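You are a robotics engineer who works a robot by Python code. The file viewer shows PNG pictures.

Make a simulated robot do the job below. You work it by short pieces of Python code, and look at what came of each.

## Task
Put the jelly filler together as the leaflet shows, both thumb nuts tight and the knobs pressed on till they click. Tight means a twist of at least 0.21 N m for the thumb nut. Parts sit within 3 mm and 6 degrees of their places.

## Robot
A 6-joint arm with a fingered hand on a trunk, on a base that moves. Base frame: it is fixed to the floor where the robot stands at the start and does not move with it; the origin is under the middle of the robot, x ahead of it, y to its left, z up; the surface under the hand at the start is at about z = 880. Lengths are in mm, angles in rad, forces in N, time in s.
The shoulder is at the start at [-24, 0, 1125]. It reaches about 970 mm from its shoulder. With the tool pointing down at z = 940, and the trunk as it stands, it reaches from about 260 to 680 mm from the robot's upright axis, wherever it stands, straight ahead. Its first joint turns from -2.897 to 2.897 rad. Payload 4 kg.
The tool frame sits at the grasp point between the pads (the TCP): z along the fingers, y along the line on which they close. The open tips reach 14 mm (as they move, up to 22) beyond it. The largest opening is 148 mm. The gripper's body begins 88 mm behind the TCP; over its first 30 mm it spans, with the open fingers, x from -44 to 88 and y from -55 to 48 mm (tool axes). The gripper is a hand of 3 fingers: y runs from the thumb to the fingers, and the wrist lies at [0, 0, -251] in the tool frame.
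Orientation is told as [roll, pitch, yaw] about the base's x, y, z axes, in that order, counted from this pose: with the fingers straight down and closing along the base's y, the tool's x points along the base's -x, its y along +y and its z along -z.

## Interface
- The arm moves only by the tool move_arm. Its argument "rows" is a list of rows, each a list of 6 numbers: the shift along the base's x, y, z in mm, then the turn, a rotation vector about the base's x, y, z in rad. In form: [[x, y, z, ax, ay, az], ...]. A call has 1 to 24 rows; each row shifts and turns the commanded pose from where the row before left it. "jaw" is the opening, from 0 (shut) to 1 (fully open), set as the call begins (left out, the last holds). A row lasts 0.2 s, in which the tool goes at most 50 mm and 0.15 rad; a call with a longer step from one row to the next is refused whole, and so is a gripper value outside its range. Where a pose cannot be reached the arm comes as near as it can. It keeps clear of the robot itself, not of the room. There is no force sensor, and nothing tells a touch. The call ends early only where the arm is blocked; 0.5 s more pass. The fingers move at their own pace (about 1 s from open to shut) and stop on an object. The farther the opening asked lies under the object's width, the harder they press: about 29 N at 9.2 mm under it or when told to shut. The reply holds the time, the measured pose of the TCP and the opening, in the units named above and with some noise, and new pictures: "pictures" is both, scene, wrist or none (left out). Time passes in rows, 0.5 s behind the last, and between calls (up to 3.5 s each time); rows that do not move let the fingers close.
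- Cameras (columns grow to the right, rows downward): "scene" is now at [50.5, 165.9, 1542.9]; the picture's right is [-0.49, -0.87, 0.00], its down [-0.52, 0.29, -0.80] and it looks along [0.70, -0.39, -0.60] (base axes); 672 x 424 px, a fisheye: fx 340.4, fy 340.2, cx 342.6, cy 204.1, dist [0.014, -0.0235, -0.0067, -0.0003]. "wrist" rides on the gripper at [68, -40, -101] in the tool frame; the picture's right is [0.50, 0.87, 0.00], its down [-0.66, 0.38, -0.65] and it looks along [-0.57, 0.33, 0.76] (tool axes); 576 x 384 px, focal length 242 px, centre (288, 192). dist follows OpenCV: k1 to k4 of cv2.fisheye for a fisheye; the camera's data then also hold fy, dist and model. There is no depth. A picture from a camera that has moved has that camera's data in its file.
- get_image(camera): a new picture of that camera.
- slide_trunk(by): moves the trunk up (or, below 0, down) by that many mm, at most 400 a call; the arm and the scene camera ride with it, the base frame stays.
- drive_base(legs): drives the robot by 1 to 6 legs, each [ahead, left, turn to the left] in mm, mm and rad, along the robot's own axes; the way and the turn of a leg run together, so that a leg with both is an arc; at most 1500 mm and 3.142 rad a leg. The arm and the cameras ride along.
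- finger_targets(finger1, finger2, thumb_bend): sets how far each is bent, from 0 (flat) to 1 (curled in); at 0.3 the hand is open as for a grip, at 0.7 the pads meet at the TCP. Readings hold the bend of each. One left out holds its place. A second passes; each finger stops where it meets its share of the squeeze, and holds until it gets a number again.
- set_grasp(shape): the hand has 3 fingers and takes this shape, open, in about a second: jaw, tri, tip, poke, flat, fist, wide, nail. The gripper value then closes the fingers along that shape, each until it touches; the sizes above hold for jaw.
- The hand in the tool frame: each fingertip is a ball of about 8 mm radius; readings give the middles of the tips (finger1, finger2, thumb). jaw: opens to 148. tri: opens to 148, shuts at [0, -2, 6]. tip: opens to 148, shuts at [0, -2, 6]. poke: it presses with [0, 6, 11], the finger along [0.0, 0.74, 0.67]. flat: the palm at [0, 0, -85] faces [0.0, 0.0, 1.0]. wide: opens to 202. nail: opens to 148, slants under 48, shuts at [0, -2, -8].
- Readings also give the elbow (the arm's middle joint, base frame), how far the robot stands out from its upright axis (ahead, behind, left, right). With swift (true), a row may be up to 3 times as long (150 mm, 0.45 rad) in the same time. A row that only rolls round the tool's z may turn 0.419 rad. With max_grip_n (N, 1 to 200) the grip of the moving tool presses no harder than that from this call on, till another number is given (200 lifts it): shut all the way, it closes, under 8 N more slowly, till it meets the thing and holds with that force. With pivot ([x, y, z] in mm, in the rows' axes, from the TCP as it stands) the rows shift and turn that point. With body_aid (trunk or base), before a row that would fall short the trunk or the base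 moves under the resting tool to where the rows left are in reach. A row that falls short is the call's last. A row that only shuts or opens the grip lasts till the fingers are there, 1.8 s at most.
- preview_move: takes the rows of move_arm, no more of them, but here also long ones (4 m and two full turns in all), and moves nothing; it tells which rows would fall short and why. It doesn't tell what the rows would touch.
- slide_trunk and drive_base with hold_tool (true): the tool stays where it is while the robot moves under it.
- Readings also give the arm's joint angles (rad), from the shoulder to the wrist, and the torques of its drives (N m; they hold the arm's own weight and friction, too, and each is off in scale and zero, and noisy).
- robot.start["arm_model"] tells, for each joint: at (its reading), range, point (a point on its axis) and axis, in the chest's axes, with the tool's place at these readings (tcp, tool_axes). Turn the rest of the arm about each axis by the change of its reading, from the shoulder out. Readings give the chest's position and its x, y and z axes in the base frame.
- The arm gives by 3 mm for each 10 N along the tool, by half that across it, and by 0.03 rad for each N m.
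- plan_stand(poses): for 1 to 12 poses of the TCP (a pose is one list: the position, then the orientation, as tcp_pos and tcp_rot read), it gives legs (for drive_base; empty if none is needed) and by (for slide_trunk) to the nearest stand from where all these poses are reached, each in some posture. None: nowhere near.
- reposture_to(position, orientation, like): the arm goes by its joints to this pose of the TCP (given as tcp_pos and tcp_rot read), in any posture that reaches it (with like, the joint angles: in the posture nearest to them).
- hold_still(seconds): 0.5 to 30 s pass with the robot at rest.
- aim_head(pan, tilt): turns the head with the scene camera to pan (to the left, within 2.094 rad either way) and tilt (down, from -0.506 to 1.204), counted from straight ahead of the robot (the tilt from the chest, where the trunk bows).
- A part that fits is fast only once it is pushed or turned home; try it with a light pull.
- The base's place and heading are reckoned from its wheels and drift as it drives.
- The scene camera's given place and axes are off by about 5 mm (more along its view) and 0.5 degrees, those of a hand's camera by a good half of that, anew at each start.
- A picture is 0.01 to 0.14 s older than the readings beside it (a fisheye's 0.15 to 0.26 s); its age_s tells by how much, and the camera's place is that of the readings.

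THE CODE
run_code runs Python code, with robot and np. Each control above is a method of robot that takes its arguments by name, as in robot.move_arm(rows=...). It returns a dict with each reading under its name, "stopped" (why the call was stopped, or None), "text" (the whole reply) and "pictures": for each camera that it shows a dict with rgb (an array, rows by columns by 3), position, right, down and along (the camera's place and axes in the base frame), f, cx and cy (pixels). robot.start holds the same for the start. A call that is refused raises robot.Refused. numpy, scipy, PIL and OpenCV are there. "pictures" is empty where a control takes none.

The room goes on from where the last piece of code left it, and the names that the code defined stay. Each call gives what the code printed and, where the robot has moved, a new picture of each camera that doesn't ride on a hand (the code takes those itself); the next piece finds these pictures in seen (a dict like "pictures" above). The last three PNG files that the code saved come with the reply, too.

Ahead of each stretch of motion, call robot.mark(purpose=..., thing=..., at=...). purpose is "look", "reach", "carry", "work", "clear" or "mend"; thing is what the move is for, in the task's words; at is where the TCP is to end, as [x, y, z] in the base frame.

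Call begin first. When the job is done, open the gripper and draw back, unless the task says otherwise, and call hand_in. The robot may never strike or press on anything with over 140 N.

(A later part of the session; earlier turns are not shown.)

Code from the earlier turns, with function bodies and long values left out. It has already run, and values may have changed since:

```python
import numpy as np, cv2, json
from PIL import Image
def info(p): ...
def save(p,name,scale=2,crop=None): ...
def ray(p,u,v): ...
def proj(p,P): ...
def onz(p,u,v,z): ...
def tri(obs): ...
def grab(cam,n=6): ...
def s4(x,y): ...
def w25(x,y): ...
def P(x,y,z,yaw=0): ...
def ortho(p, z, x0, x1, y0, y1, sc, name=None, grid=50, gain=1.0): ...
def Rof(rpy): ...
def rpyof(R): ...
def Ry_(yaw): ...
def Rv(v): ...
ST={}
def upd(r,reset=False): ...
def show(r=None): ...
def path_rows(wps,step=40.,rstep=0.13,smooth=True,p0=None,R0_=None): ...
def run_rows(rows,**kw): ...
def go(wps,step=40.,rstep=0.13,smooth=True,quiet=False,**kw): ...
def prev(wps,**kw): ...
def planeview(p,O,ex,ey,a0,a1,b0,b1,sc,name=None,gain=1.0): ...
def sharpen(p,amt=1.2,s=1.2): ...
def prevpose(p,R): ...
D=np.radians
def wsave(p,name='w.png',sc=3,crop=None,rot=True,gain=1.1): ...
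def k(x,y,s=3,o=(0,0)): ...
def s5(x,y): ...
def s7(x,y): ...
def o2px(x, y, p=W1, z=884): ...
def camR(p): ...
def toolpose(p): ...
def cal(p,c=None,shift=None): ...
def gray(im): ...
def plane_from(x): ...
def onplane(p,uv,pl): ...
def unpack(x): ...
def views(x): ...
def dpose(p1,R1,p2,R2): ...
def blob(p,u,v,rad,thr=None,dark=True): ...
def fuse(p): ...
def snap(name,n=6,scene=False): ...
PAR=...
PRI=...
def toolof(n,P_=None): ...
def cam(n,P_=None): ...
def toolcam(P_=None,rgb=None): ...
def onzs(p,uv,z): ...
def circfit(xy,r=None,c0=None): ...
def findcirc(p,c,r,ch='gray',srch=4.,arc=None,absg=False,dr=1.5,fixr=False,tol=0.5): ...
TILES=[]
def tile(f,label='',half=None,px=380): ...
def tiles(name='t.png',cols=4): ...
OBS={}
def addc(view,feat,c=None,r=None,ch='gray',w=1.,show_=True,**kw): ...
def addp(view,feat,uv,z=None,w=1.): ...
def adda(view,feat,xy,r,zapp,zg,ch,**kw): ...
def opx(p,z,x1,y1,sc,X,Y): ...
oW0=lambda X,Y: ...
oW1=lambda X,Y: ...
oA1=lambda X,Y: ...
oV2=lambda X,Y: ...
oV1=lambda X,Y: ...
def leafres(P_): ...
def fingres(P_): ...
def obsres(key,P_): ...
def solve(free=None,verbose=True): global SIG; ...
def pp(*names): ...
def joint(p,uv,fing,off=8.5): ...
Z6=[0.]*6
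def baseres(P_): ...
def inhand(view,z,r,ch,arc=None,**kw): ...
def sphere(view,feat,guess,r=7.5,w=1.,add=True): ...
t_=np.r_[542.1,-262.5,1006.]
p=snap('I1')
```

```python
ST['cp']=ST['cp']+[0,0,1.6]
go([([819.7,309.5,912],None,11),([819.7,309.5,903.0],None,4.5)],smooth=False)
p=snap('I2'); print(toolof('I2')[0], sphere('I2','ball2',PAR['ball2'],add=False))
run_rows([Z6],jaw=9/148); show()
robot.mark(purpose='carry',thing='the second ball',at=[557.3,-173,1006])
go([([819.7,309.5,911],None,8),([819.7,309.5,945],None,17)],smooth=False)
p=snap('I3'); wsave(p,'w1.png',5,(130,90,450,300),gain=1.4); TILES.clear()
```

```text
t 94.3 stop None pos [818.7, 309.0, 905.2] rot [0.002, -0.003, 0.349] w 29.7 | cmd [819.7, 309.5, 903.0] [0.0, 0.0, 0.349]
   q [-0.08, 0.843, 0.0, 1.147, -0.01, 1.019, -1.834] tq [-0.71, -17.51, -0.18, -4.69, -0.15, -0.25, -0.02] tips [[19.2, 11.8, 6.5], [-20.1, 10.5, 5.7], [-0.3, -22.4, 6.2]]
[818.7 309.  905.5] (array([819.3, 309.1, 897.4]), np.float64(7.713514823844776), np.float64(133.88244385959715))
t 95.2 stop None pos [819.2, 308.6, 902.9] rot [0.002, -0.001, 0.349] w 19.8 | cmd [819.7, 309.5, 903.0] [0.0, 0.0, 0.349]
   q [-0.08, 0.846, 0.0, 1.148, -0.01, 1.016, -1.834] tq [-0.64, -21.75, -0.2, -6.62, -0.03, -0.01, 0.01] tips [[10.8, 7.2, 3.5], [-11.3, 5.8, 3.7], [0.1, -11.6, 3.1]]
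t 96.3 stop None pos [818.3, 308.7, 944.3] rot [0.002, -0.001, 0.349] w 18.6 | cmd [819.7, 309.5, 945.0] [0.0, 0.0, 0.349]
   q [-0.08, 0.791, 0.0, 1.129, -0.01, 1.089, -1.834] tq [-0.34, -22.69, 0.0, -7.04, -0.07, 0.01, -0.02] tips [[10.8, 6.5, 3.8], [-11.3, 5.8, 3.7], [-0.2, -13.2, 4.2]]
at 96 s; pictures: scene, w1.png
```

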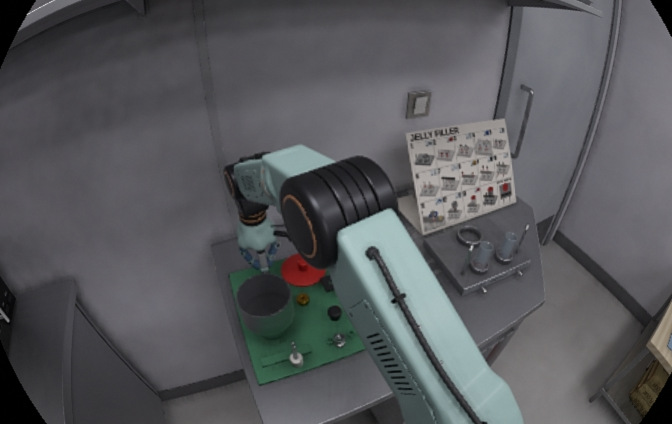

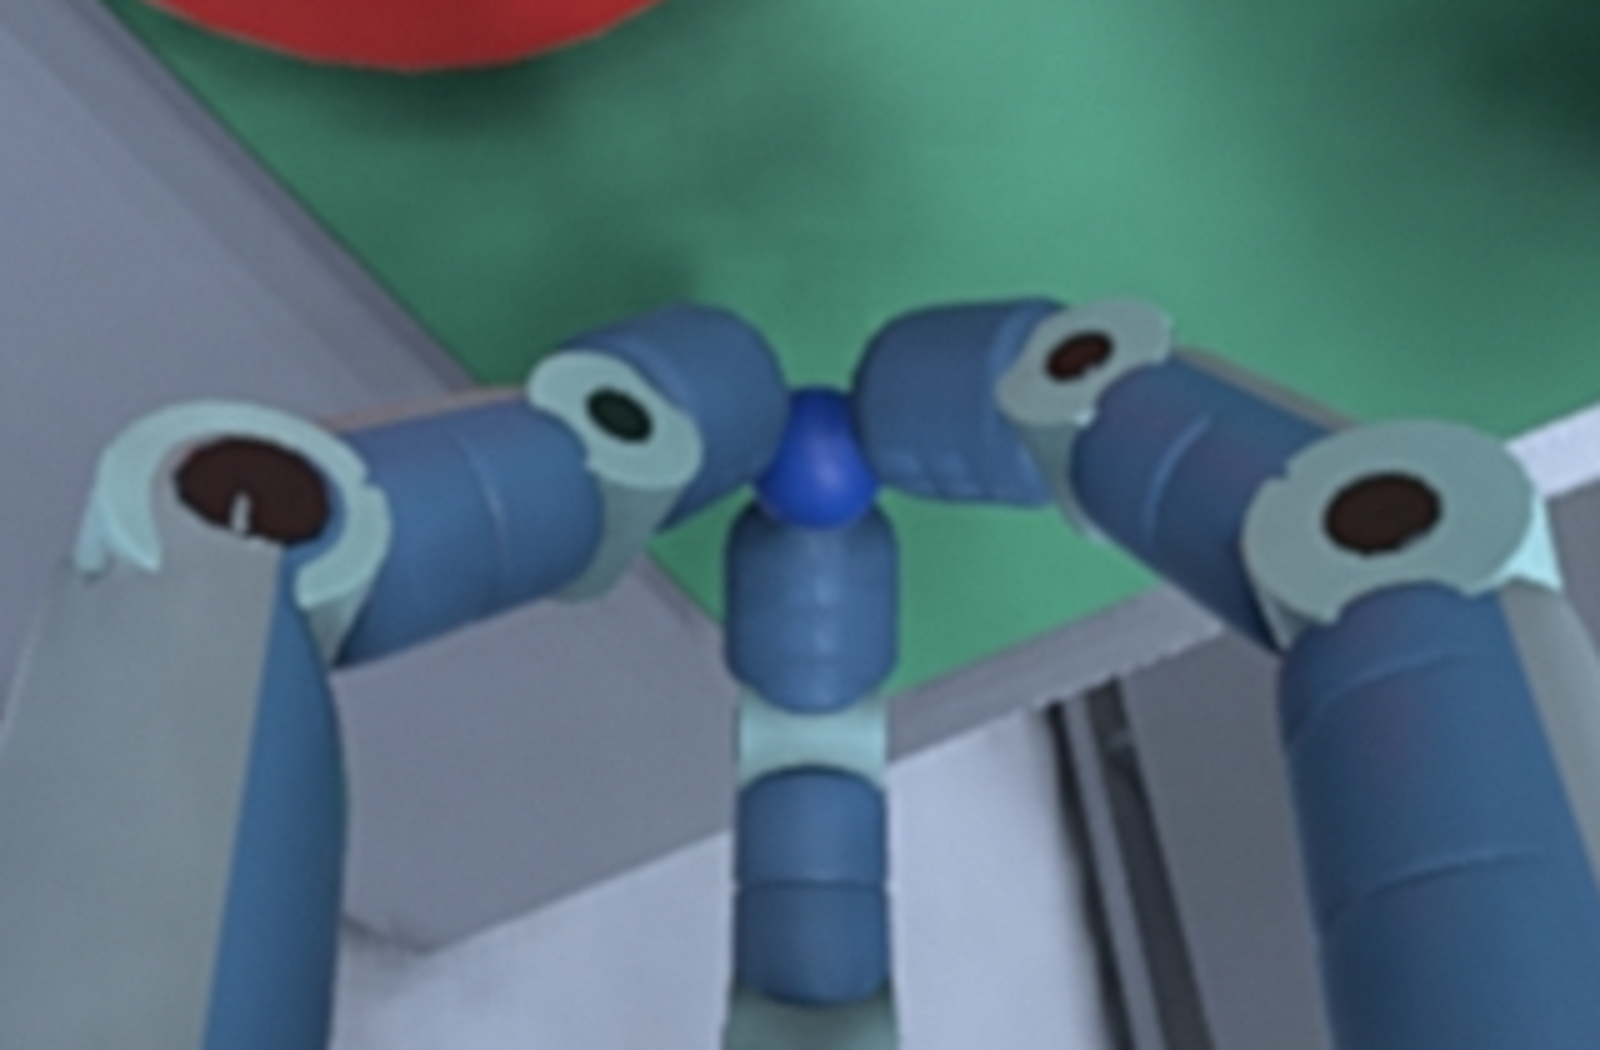

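```python
t_=np.r_[557.3,-173.1,1008.]
go([([810,280,995],Ry_(D(19))),([620,-30,1042],Ry_(D(-1))),([560,-165,1045],Ry_(D(-8))),(t_+[0,0,18],None,25),(t_,None,9)],step=47)
p=snap('H3'); wsave(p,'w1.png',5,(130,60,450,270),gain=1.3); print(toolof('H3')[0])
```

```text
t 100.2 stop None pos [557.8, -172.6, 1008.3] rot [-0.003, 0.001, -0.138] w 18.5 | cmd [557.3, -173.1, 1008.0] [0.0, 0.0, -0.14]
   q [0.874, 0.567, 0.0, 1.445, 0.117, 1.049, -2.36] tq [1.98, -18.86, -0.22, -6.66, -0.09, -0.14, -0.07] tips [[9.6, 5.8, 2.5], [-11.3, 5.8, 3.7], [-0.2, -13.2, 4.2]]
[ 557.4 -172.5 1007.7]
at 100 s; pictures: scene, w1.png
```

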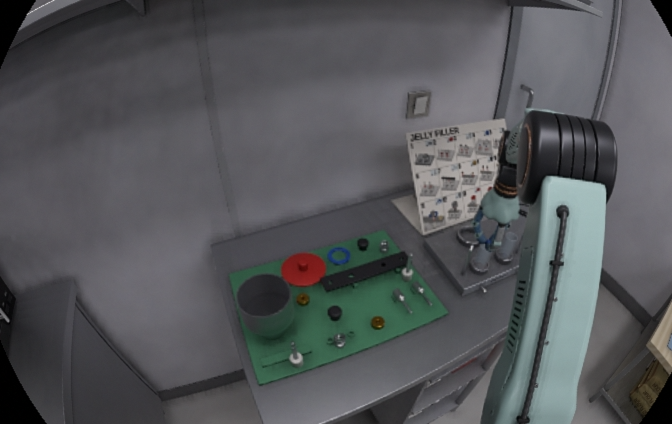

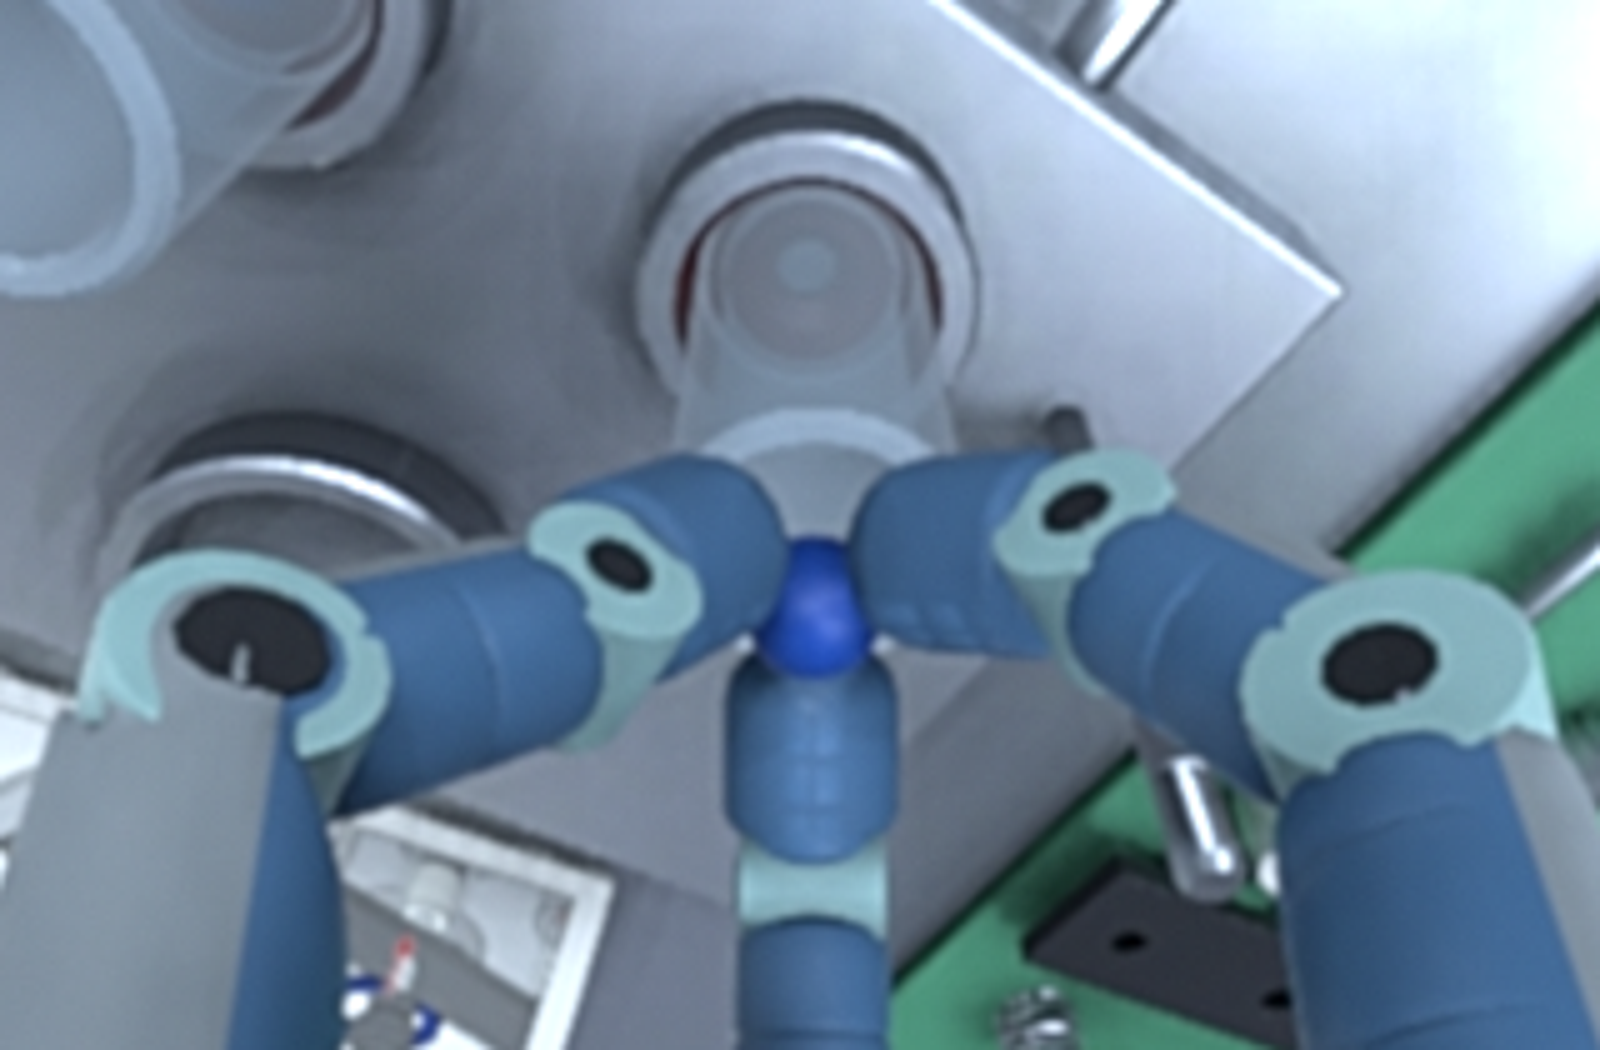

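```python
robot.mark(purpose='clear',thing='the second ball',at=[557.3,-173.1,1045])
run_rows([Z6],jaw=30/148); show()
go([([557.3,-173.1,1045],None)],step=20)
p=snap('H4'); wsave(p,'w1.png',4,(60,0,520,290),gain=1.3)
addc('H4','barL',ch='gray',srch=2,absg=True,dr=.5); solve(); pp('barL'); TILES.clear()
ims=[ortho(cam(v),889,730,820,-60,30,5,grid=10,gain=1.4) for v in('V2','D1','B5','D3')]
big=Image.new('RGB',(1800,450)); [big.paste(im,(450*i,0)) for i,im in enumerate(ims)]; big.save('o1.png')
print([cam(v)['position'] for v in('V2','D1','B5','D3')])
```

```text
t 101.4 stop None pos [557.8, -172.6, 1008.5] rot [-0.003, 0.001, -0.138] w 30.7 | cmd [557.3, -173.1, 1008.0] [0.0, 0.0, -0.14]
   q [0.874, 0.565, 0.0, 1.447, 0.117, 1.047, -2.36] tq [1.77, -18.25, 0.17, -7.13, -0.12, -0.05, -0.09] tips [[17.7, 9.8, 5.1], [-18.7, 10.3, 4.4], [0.6, -21.9, 4.5]]
t 102.2 stop None pos [556.2, -174.2, 1045.1] rot [-0.004, 0.0, -0.138] w 30.8 | cmd [557.3, -173.1, 1045.0] [0.0, 0.0, -0.14]
   q [0.883, 0.525, 0.0, 1.403, 0.112, 1.131, -2.356] tq [2.0, -17.22, 0.31, -7.56, -0.14, -0.04, -0.08] tips [[18.5, 11.0, 5.1], [-19.9, 10.5, 5.1], [-0.5, -22.5, 5.7]]
cost 141.8 worst [(0.8, ('W1', 'pist2top')), (0.8, ('V2', 'pist2top')), (0.8, ('A1', 'pist2top')), (0.7, ('V2', 'plFR'))]
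barL      [556.94, -173.54, 989.73, 17.97] +- [0.4, 0.4, 0.7, 0.1]
[array([ 603.2,   -0.8, 1163. ]), array([ 539.2,  123.8, 1108.7]), array([ 481.5, -205.1, 1138.7]), array([ 538.4,  124.5, 1119.2])]
at 102 s; pictures: scene, w1.png, o1.png
```

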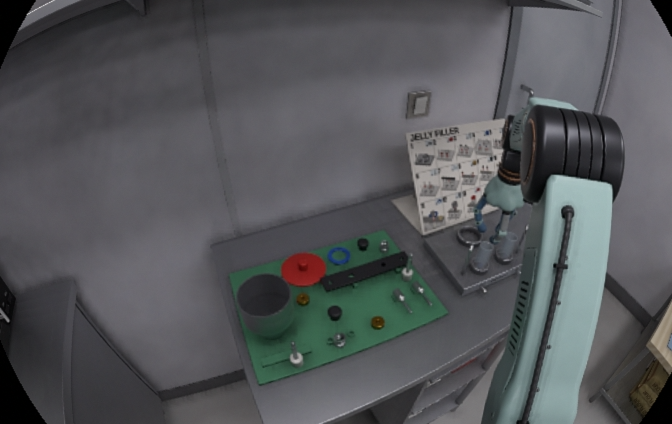

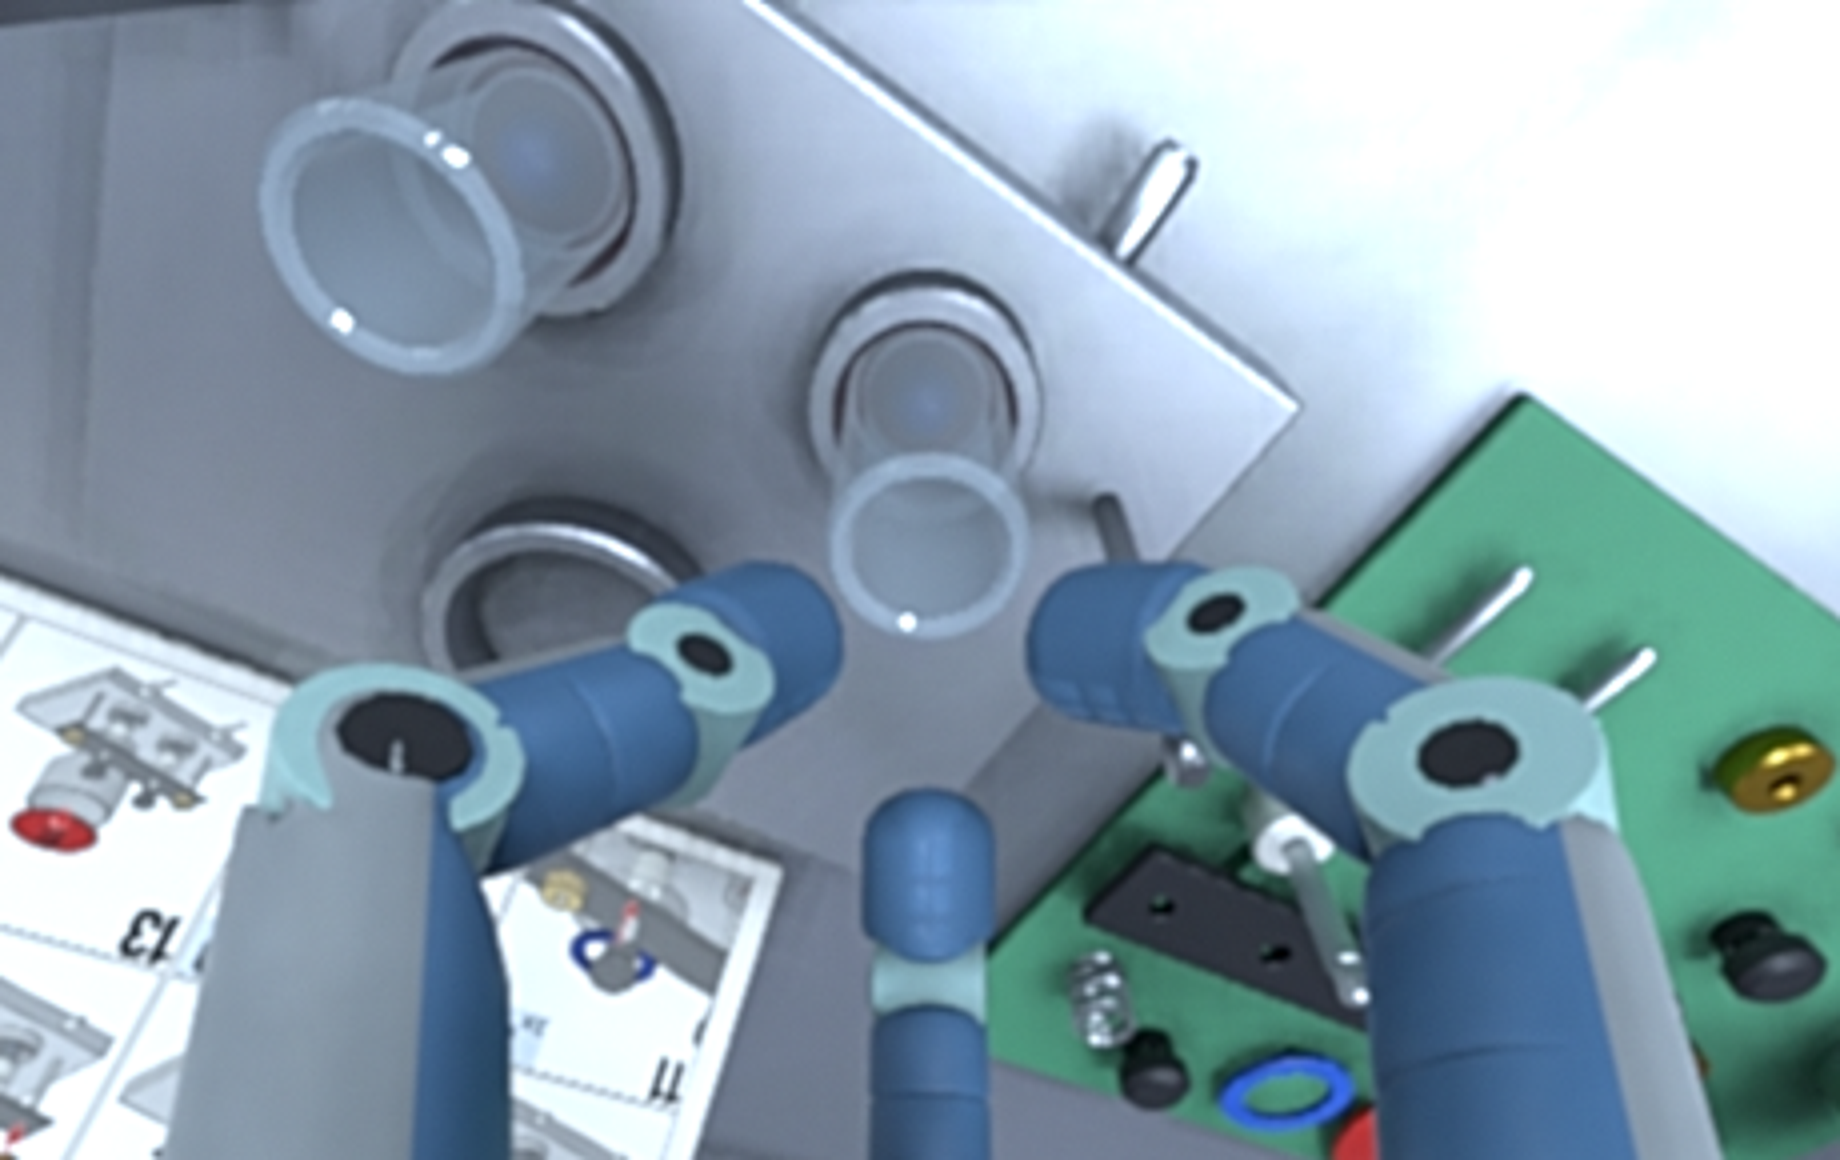

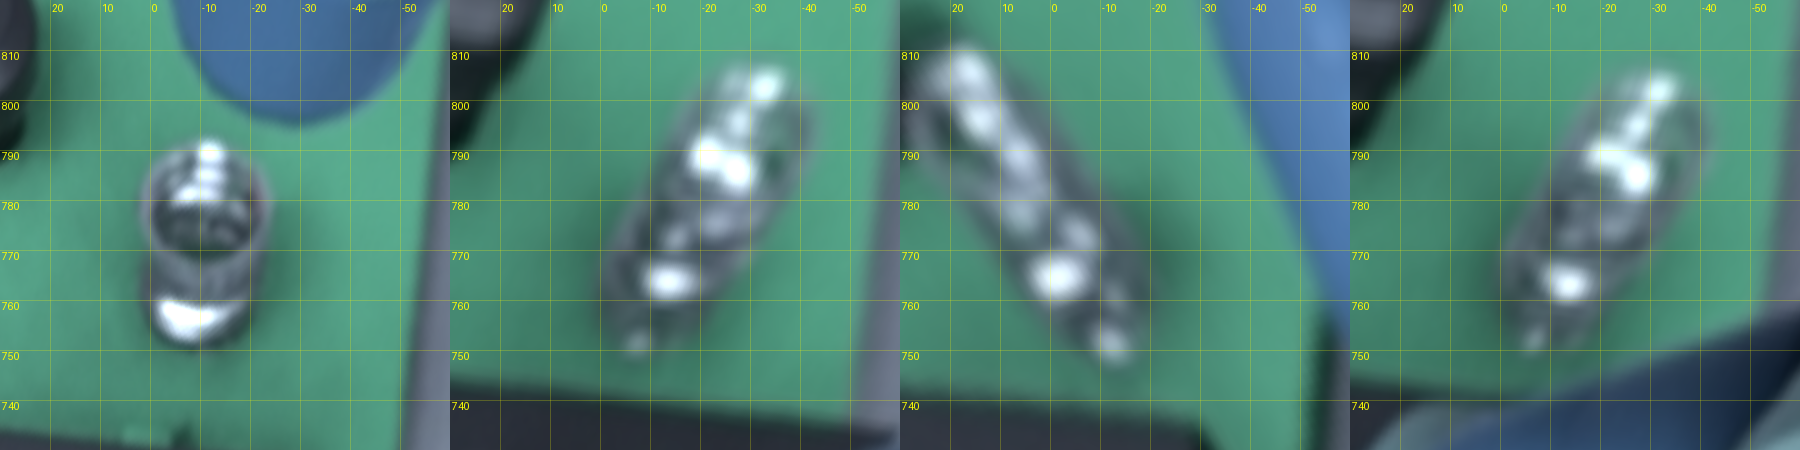

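```python
robot.mark(purpose='reach',thing='the first spring',at=[761.5,-10.3,918])
go([([640,-110,1040],Ry_(D(-20))),([755,-15,995],Ry_(D(-37)),40),([761.7,-10.3,970],Ry_(D(-38)),25),([761.7,-10.3,948],None,12)],step=42,jaw=38/148)
p=snap('J1'); wsave(p,'w1.png',4,(110,10,470,280),gain=1.3)
ortho(p,916.5,740,785,-32,12,18,'o1.png',grid=5,gain=1.4); print(toolof('J1')[0]-ST['cp'])
```

```text
t 104.8 stop None pos [760.4, -12.0, 947.6] rot [-0.005, 0.002, -0.664] w 39.4 | cmd [761.7, -10.3, 948.0] [0.0, 0.0, -0.663]
   q [0.44, 0.794, 0.0, 1.134, 0.059, 1.096, -1.368] tq [1.43, -22.3, 0.01, -6.79, -0.09, -0.15, -0.08] tips [[22.6, 13.1, 5.5], [-23.5, 14.0, 6.6], [0.5, -27.0, 5.5]]
[-0.6 -1.2 -0.8]
at 105 s; pictures: scene, w1.png, o1.png
```

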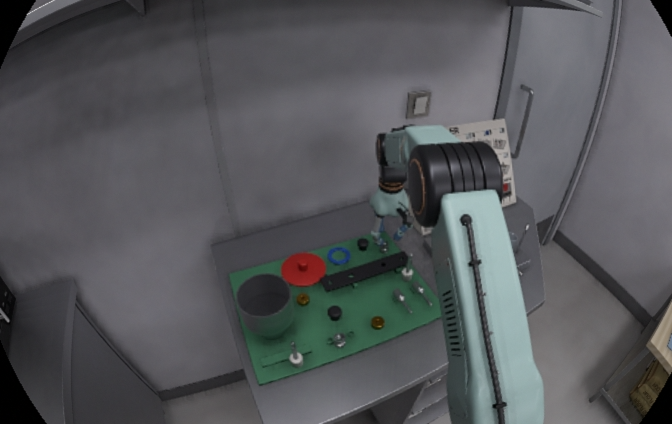

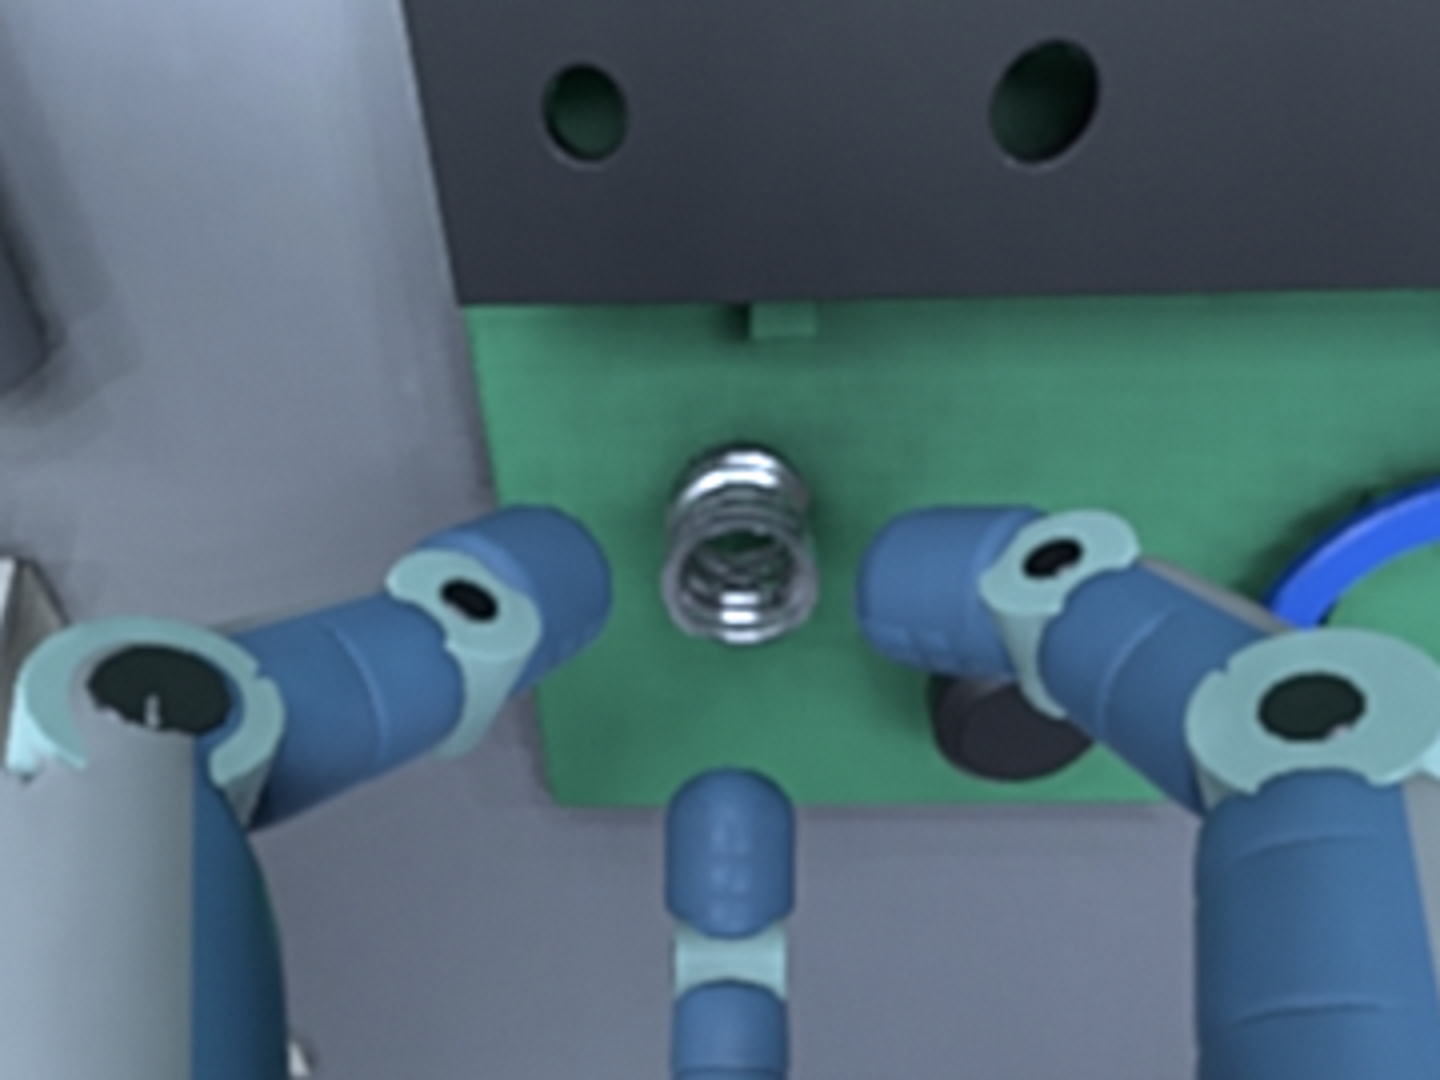

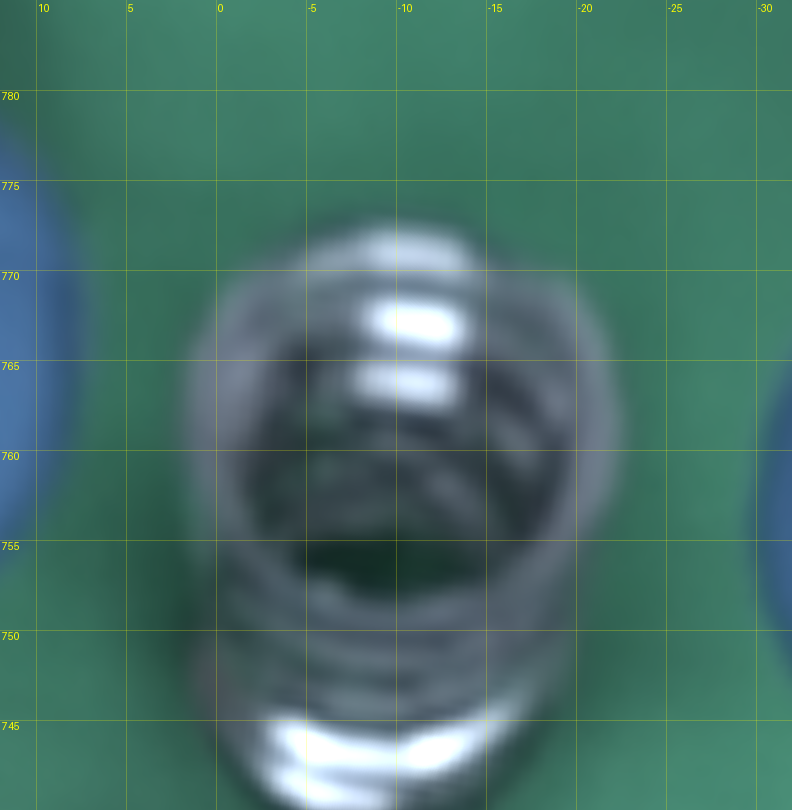

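```python
addc('J1','bh4c',[697,-21.4,908.7],5,'dark',srch=2,dr=1,show_=True); addc('J1','bh3c',[703,33.3,908.7],5.6,'dark',srch=2,dr=1)
for n in('3','4'):
    OBS[('J1','bh'+n)]=('p',proj(cam('J1'),PAR['bh%sc'%n][:3]),1.); del OBS[('J1','bh%sc'%n)],PAR['bh%sc'%n],PRI['bh%sc'%n]
addp('J1','brBR',k(458,303,4,(110,10)),w=.6)
go([([761.9,-9.4,930],None,9),([761.9,-9.4,918.3],None,6)],smooth=False)
p=snap('J2'); print(toolof('J2')[0])
run_rows([Z6],jaw=18/148); show()
robot.mark(purpose='carry',thing='the first spring',at=[542,-262.4,1010])
go([([761.9,-9.4,926],None,8),([761.9,-9.4,965],None,20)],smooth=False)
p=snap('J3'); wsave(p,'w1.png',7,(180,110,400,260),gain=1.4); tiles()
```

```text
t 106.2 stop None pos [760.2, -11.3, 919.3] rot [-0.005, 0.002, -0.664] w 39.4 | cmd [761.9, -9.4, 918.3] [0.0, 0.0, -0.663]
   q [0.436, 0.833, 0.0, 1.15, 0.061, 1.042, -1.368] tq [1.05, -21.31, -0.15, -6.92, -0.13, -0.15, -0.05] tips [[22.6, 13.1, 5.5], [-23.5, 14.0, 6.6], [0.5, -27.0, 5.5]]
[760.1  -9.7 918.9]
t 107.5 stop None pos [760.3, -11.4, 919.2] rot [-0.005, 0.002, -0.664] w 21.5 | cmd [761.9, -9.4, 918.3] [0.0, 0.0, -0.663]
   q [0.436, 0.833, 0.0, 1.15, 0.061, 1.042, -1.368] tq [1.25, -21.81, -0.08, -6.91, -0.13, -0.05, -0.05] tips [[16.2, 8.9, 5.0], [-14.1, 8.3, 4.6], [0.2, -16.1, 4.7]]
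t 108.7 stop None pos [760.9, -9.7, 965.0] rot [-0.005, 0.002, -0.664] w 21.5 | cmd [761.9, -9.4, 965.0] [0.0, 0.0, -0.663]
   q [0.442, 0.775, 0.0, 1.119, 0.059, 1.129, -1.367] tq [1.04, -21.24, -0.14, -7.4, -0.11, 0.07, -0.07] tips [[16.2, 8.9, 5.0], [-14.1, 8.3, 4.6], [0.2, -16.1, 4.7]]
at 109 s; pictures: scene, w1.png, t.png
```

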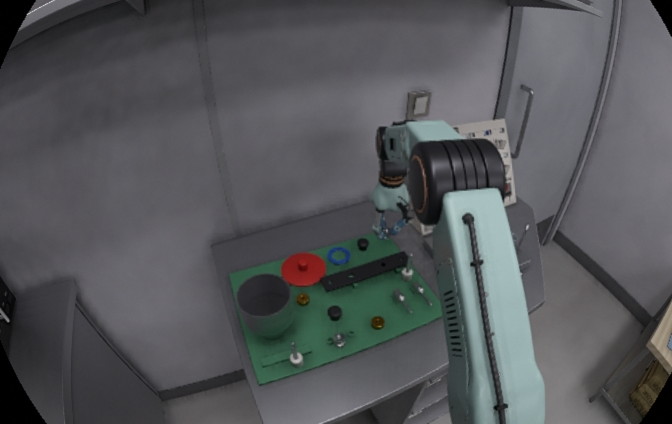

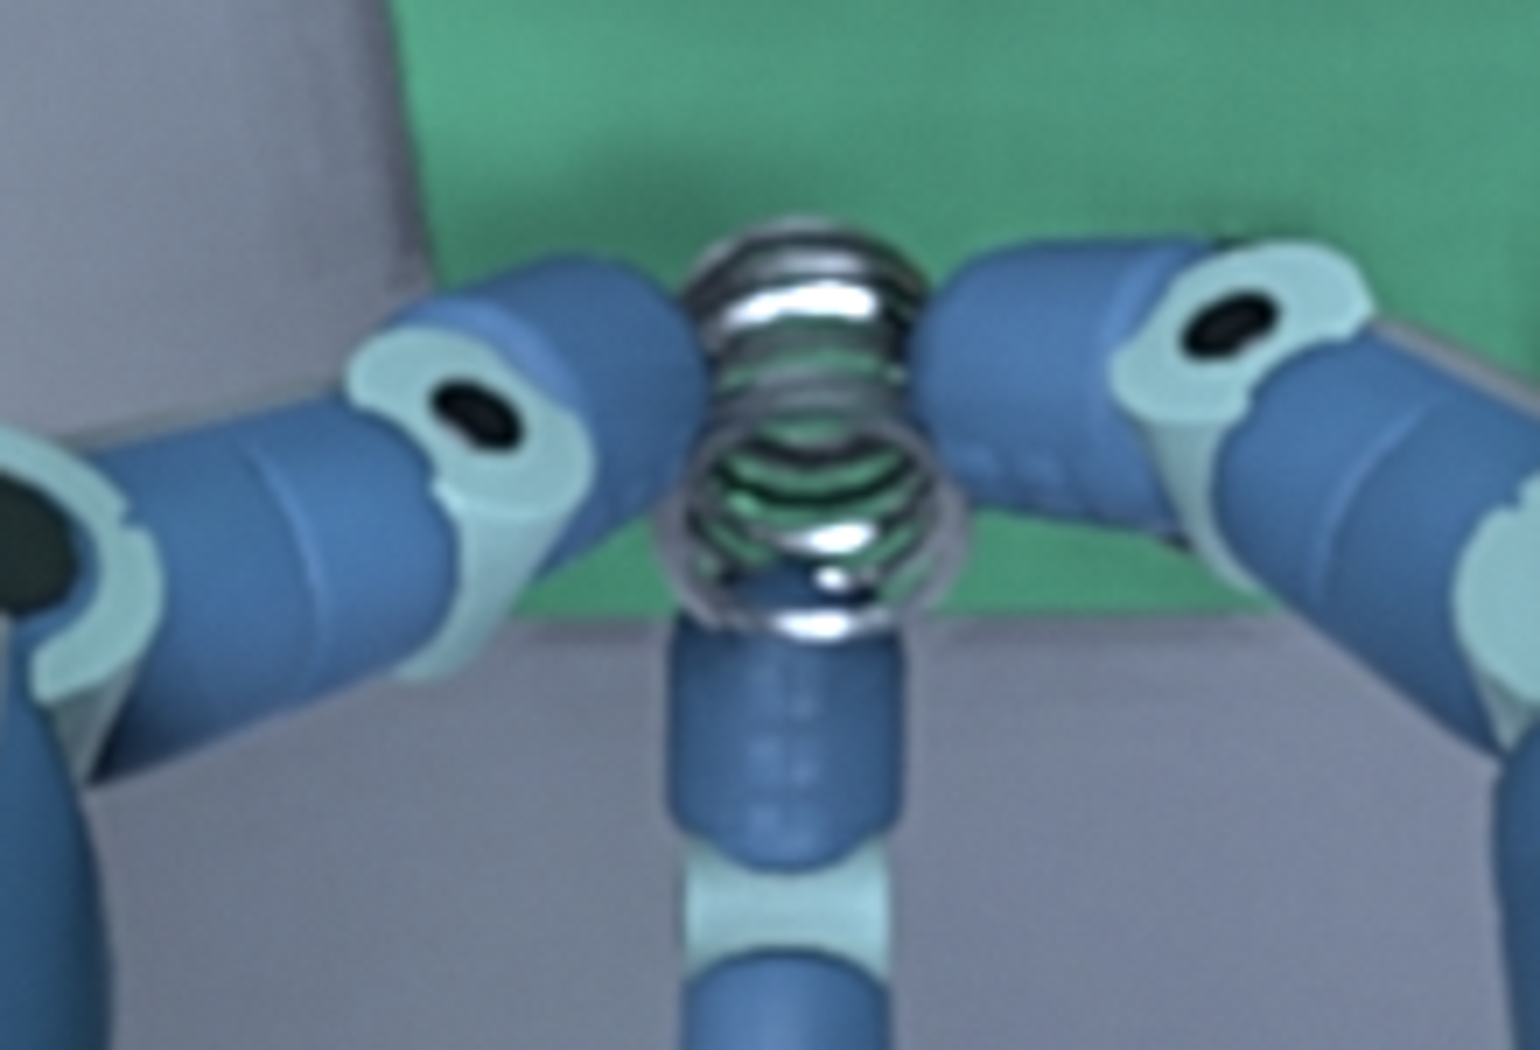

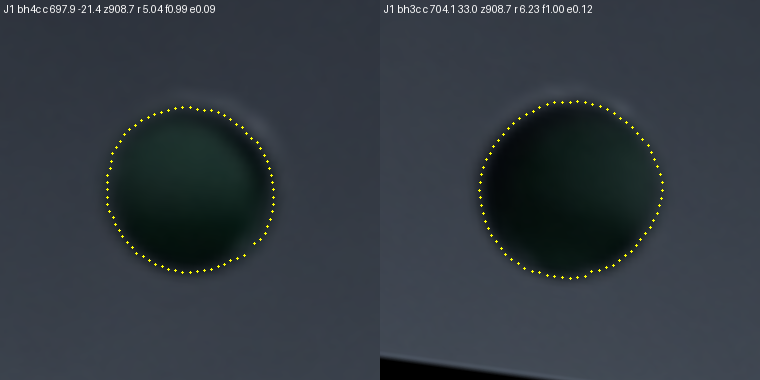

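```python
f=inhand('J3',29,11.8,'notgreen',srch=3,dr=.5,arc=[(-20,80)],fixr=True); bot=f['tool']; print(bot)
f=inhand('J3',3,11.8,'notgreen',srch=3,dr=.5,arc=[(95,140),(285,320)],fixr=True,absg=True); print(f['tool']); 
t=toolcam(); print(onz(t,*k(812,522,7,(180,110)),3)); tiles()
Rr=Ry_(D(-70)); t_=np.r_[542.1,-262.3,1024.]-Rr@np.r_[bot[:2],0]
robot.mark(purpose='carry',thing='the first spring',at=[t_[0],t_[1],1008])
go([([745,-35,1010],Ry_(D(-41))),([620,-190,1055],Ry_(D(-60))),([548,-258,1056],Ry_(D(-69)),35),(t_+[0,0,16],Rr,20),(t_,None,8)],step=42)
p=snap('K1'); wsave(p,'w1.png',7,(180,80,400,260),gain=1.2); print(toolof('K1')[0])
ortho(p,990,517,567,-287,-237,15,'o1.png',grid=5,gain=1.2)
```

```text
[ 0.1  1.  29. ]
[-1.8  2.8  3. ]
[0.6 1.5 3. ]
t 111.7 stop None pos [540.3, -264.2, 1024.6] rot [-0.005, 0.004, -1.217] w 21.0 | cmd [541.2, -262.7, 1024.0] [0.0, 0.0, -1.222]
   q [0.991, 0.74, 0.0, 1.1, 0.112, 1.236, -1.375] tq [2.2, -21.24, -0.3, -7.12, -0.16, -0.09, -0.07] tips [[16.2, 8.9, 5.0], [-14.1, 8.3, 4.6], [0.2, -16.1, 4.7]]
[ 540.1 -263.5 1024.8]
at 112 s; pictures: scene, t.png, w1.png, o1.png
```

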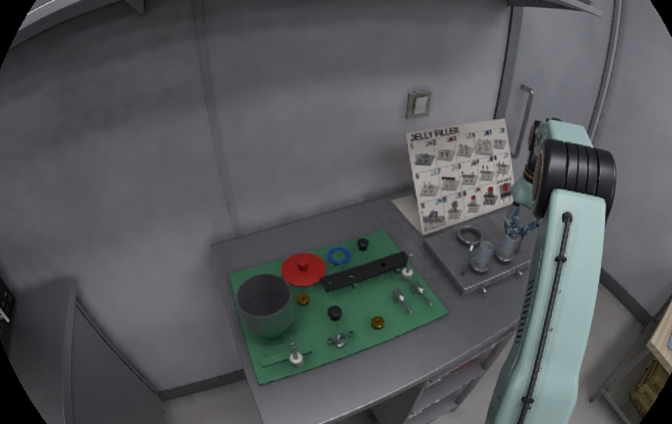

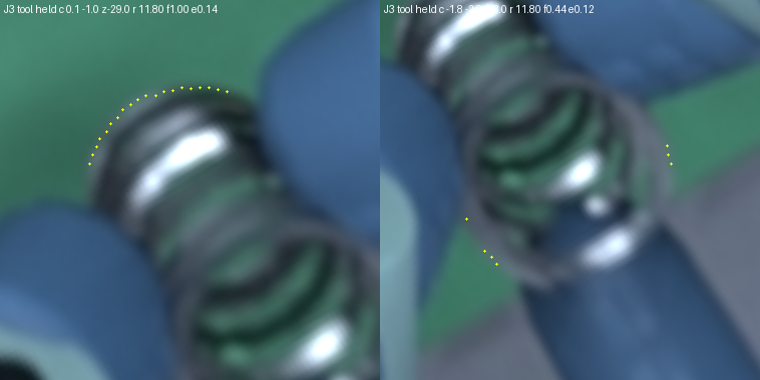

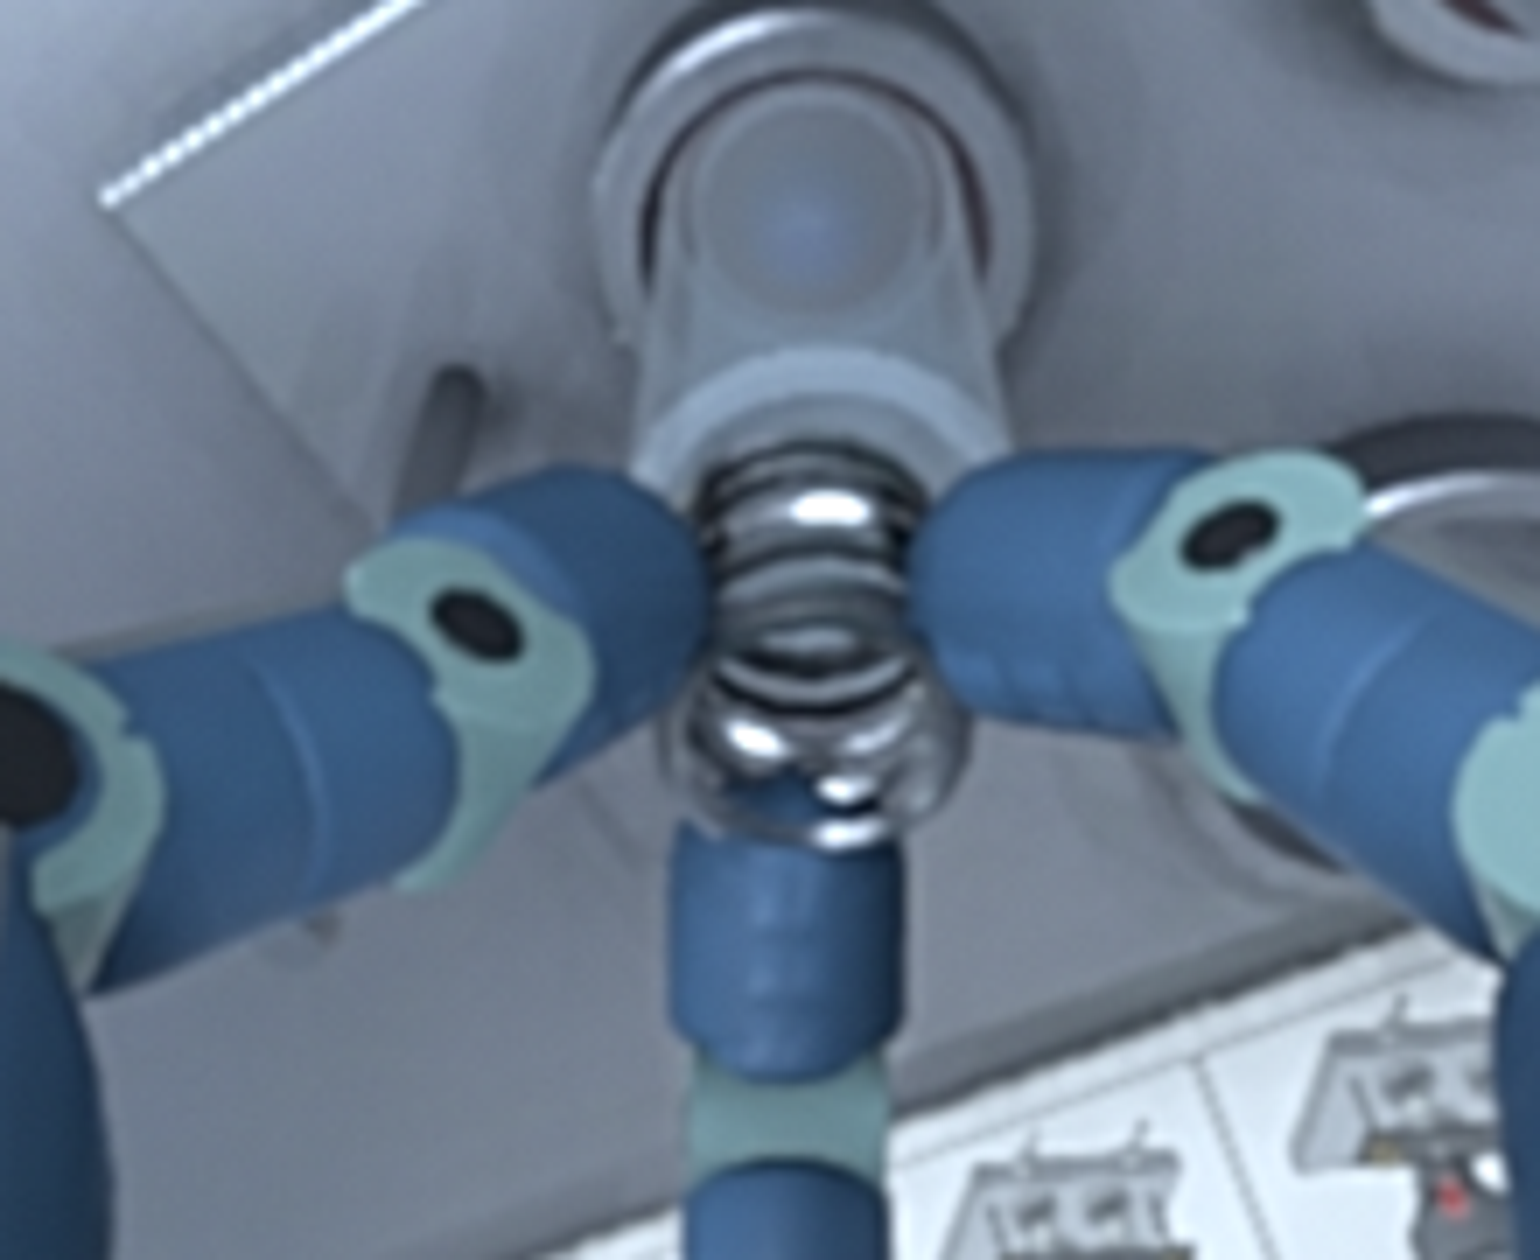

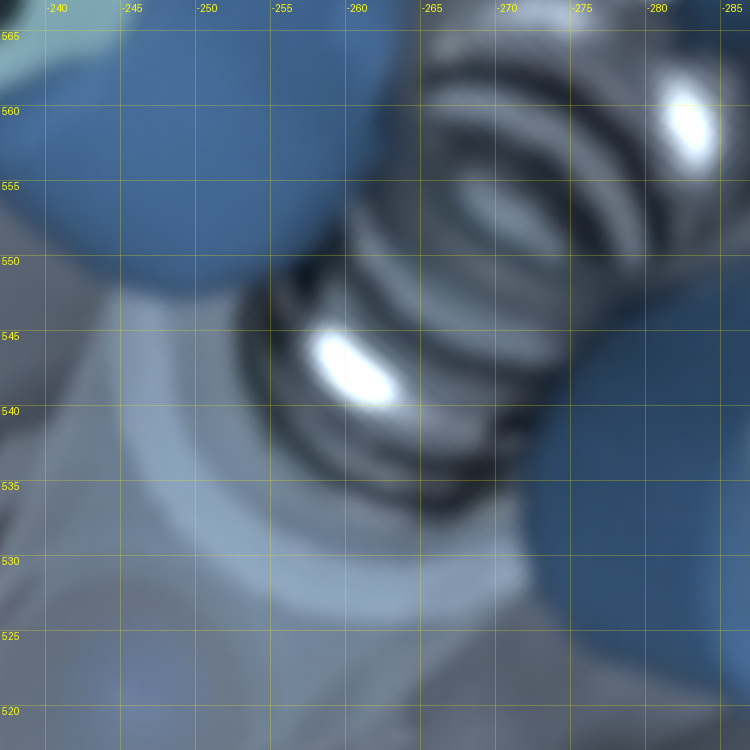

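```python
p=cam('K1')
fb=findcirc(p,[542.5,-262.3,990],18,'gray',srch=2,fixr=True,arc=[(95,195)]); tile(fb,'rim')
fi=findcirc(p,[542.5,-262.3,990],13.8,'dark',srch=2,fixr=True,arc=[(85,200)]); tile(fi,'rim in')
fs=findcirc(p,[541.5,-262.5,p['T'][2]-29],11.8,'dark',srch=2,fixr=True,arc=[(90,195)]); tile(fs,'spring'); tiles()
d=(fb['c']+fi['c'])[:2]/2-fs['c'][:2]; print(fb['c'],fi['c'],fs['c'],d)
d=np.clip(d,-2,2); xy=ST['cp'][:2]+d
go([(np.r_[xy,1022],None,3),(np.r_[xy,1008],None,4)],smooth=False)
p=snap('K2'); wsave(p,'w1.png',7,(180,80,400,260),gain=1.2); print(toolof('K2')[0])
```

```text
[ 543.5 -262.5  990. ] [ 543.3 -262.3  990. ] [ 542.3 -262.7  995.8] [1.1 0.3]
t 113.2 stop None pos [541.6, -262.3, 1007.5] rot [-0.005, 0.004, -1.217] w 20.7 | cmd [542.4, -262.4, 1008.0] [0.0, 0.0, -1.222]
   q [0.984, 0.756, 0.0, 1.117, 0.113, 1.203, -1.372] tq [2.36, -21.35, -0.08, -7.25, -0.13, -0.14, -0.06] tips [[16.3, 9.4, 4.5], [-13.4, 8.4, 5.2], [0.2, -16.1, 4.7]]
[ 540.9 -262.4 1008. ]
at 113 s; pictures: scene, t.png, w1.png
```

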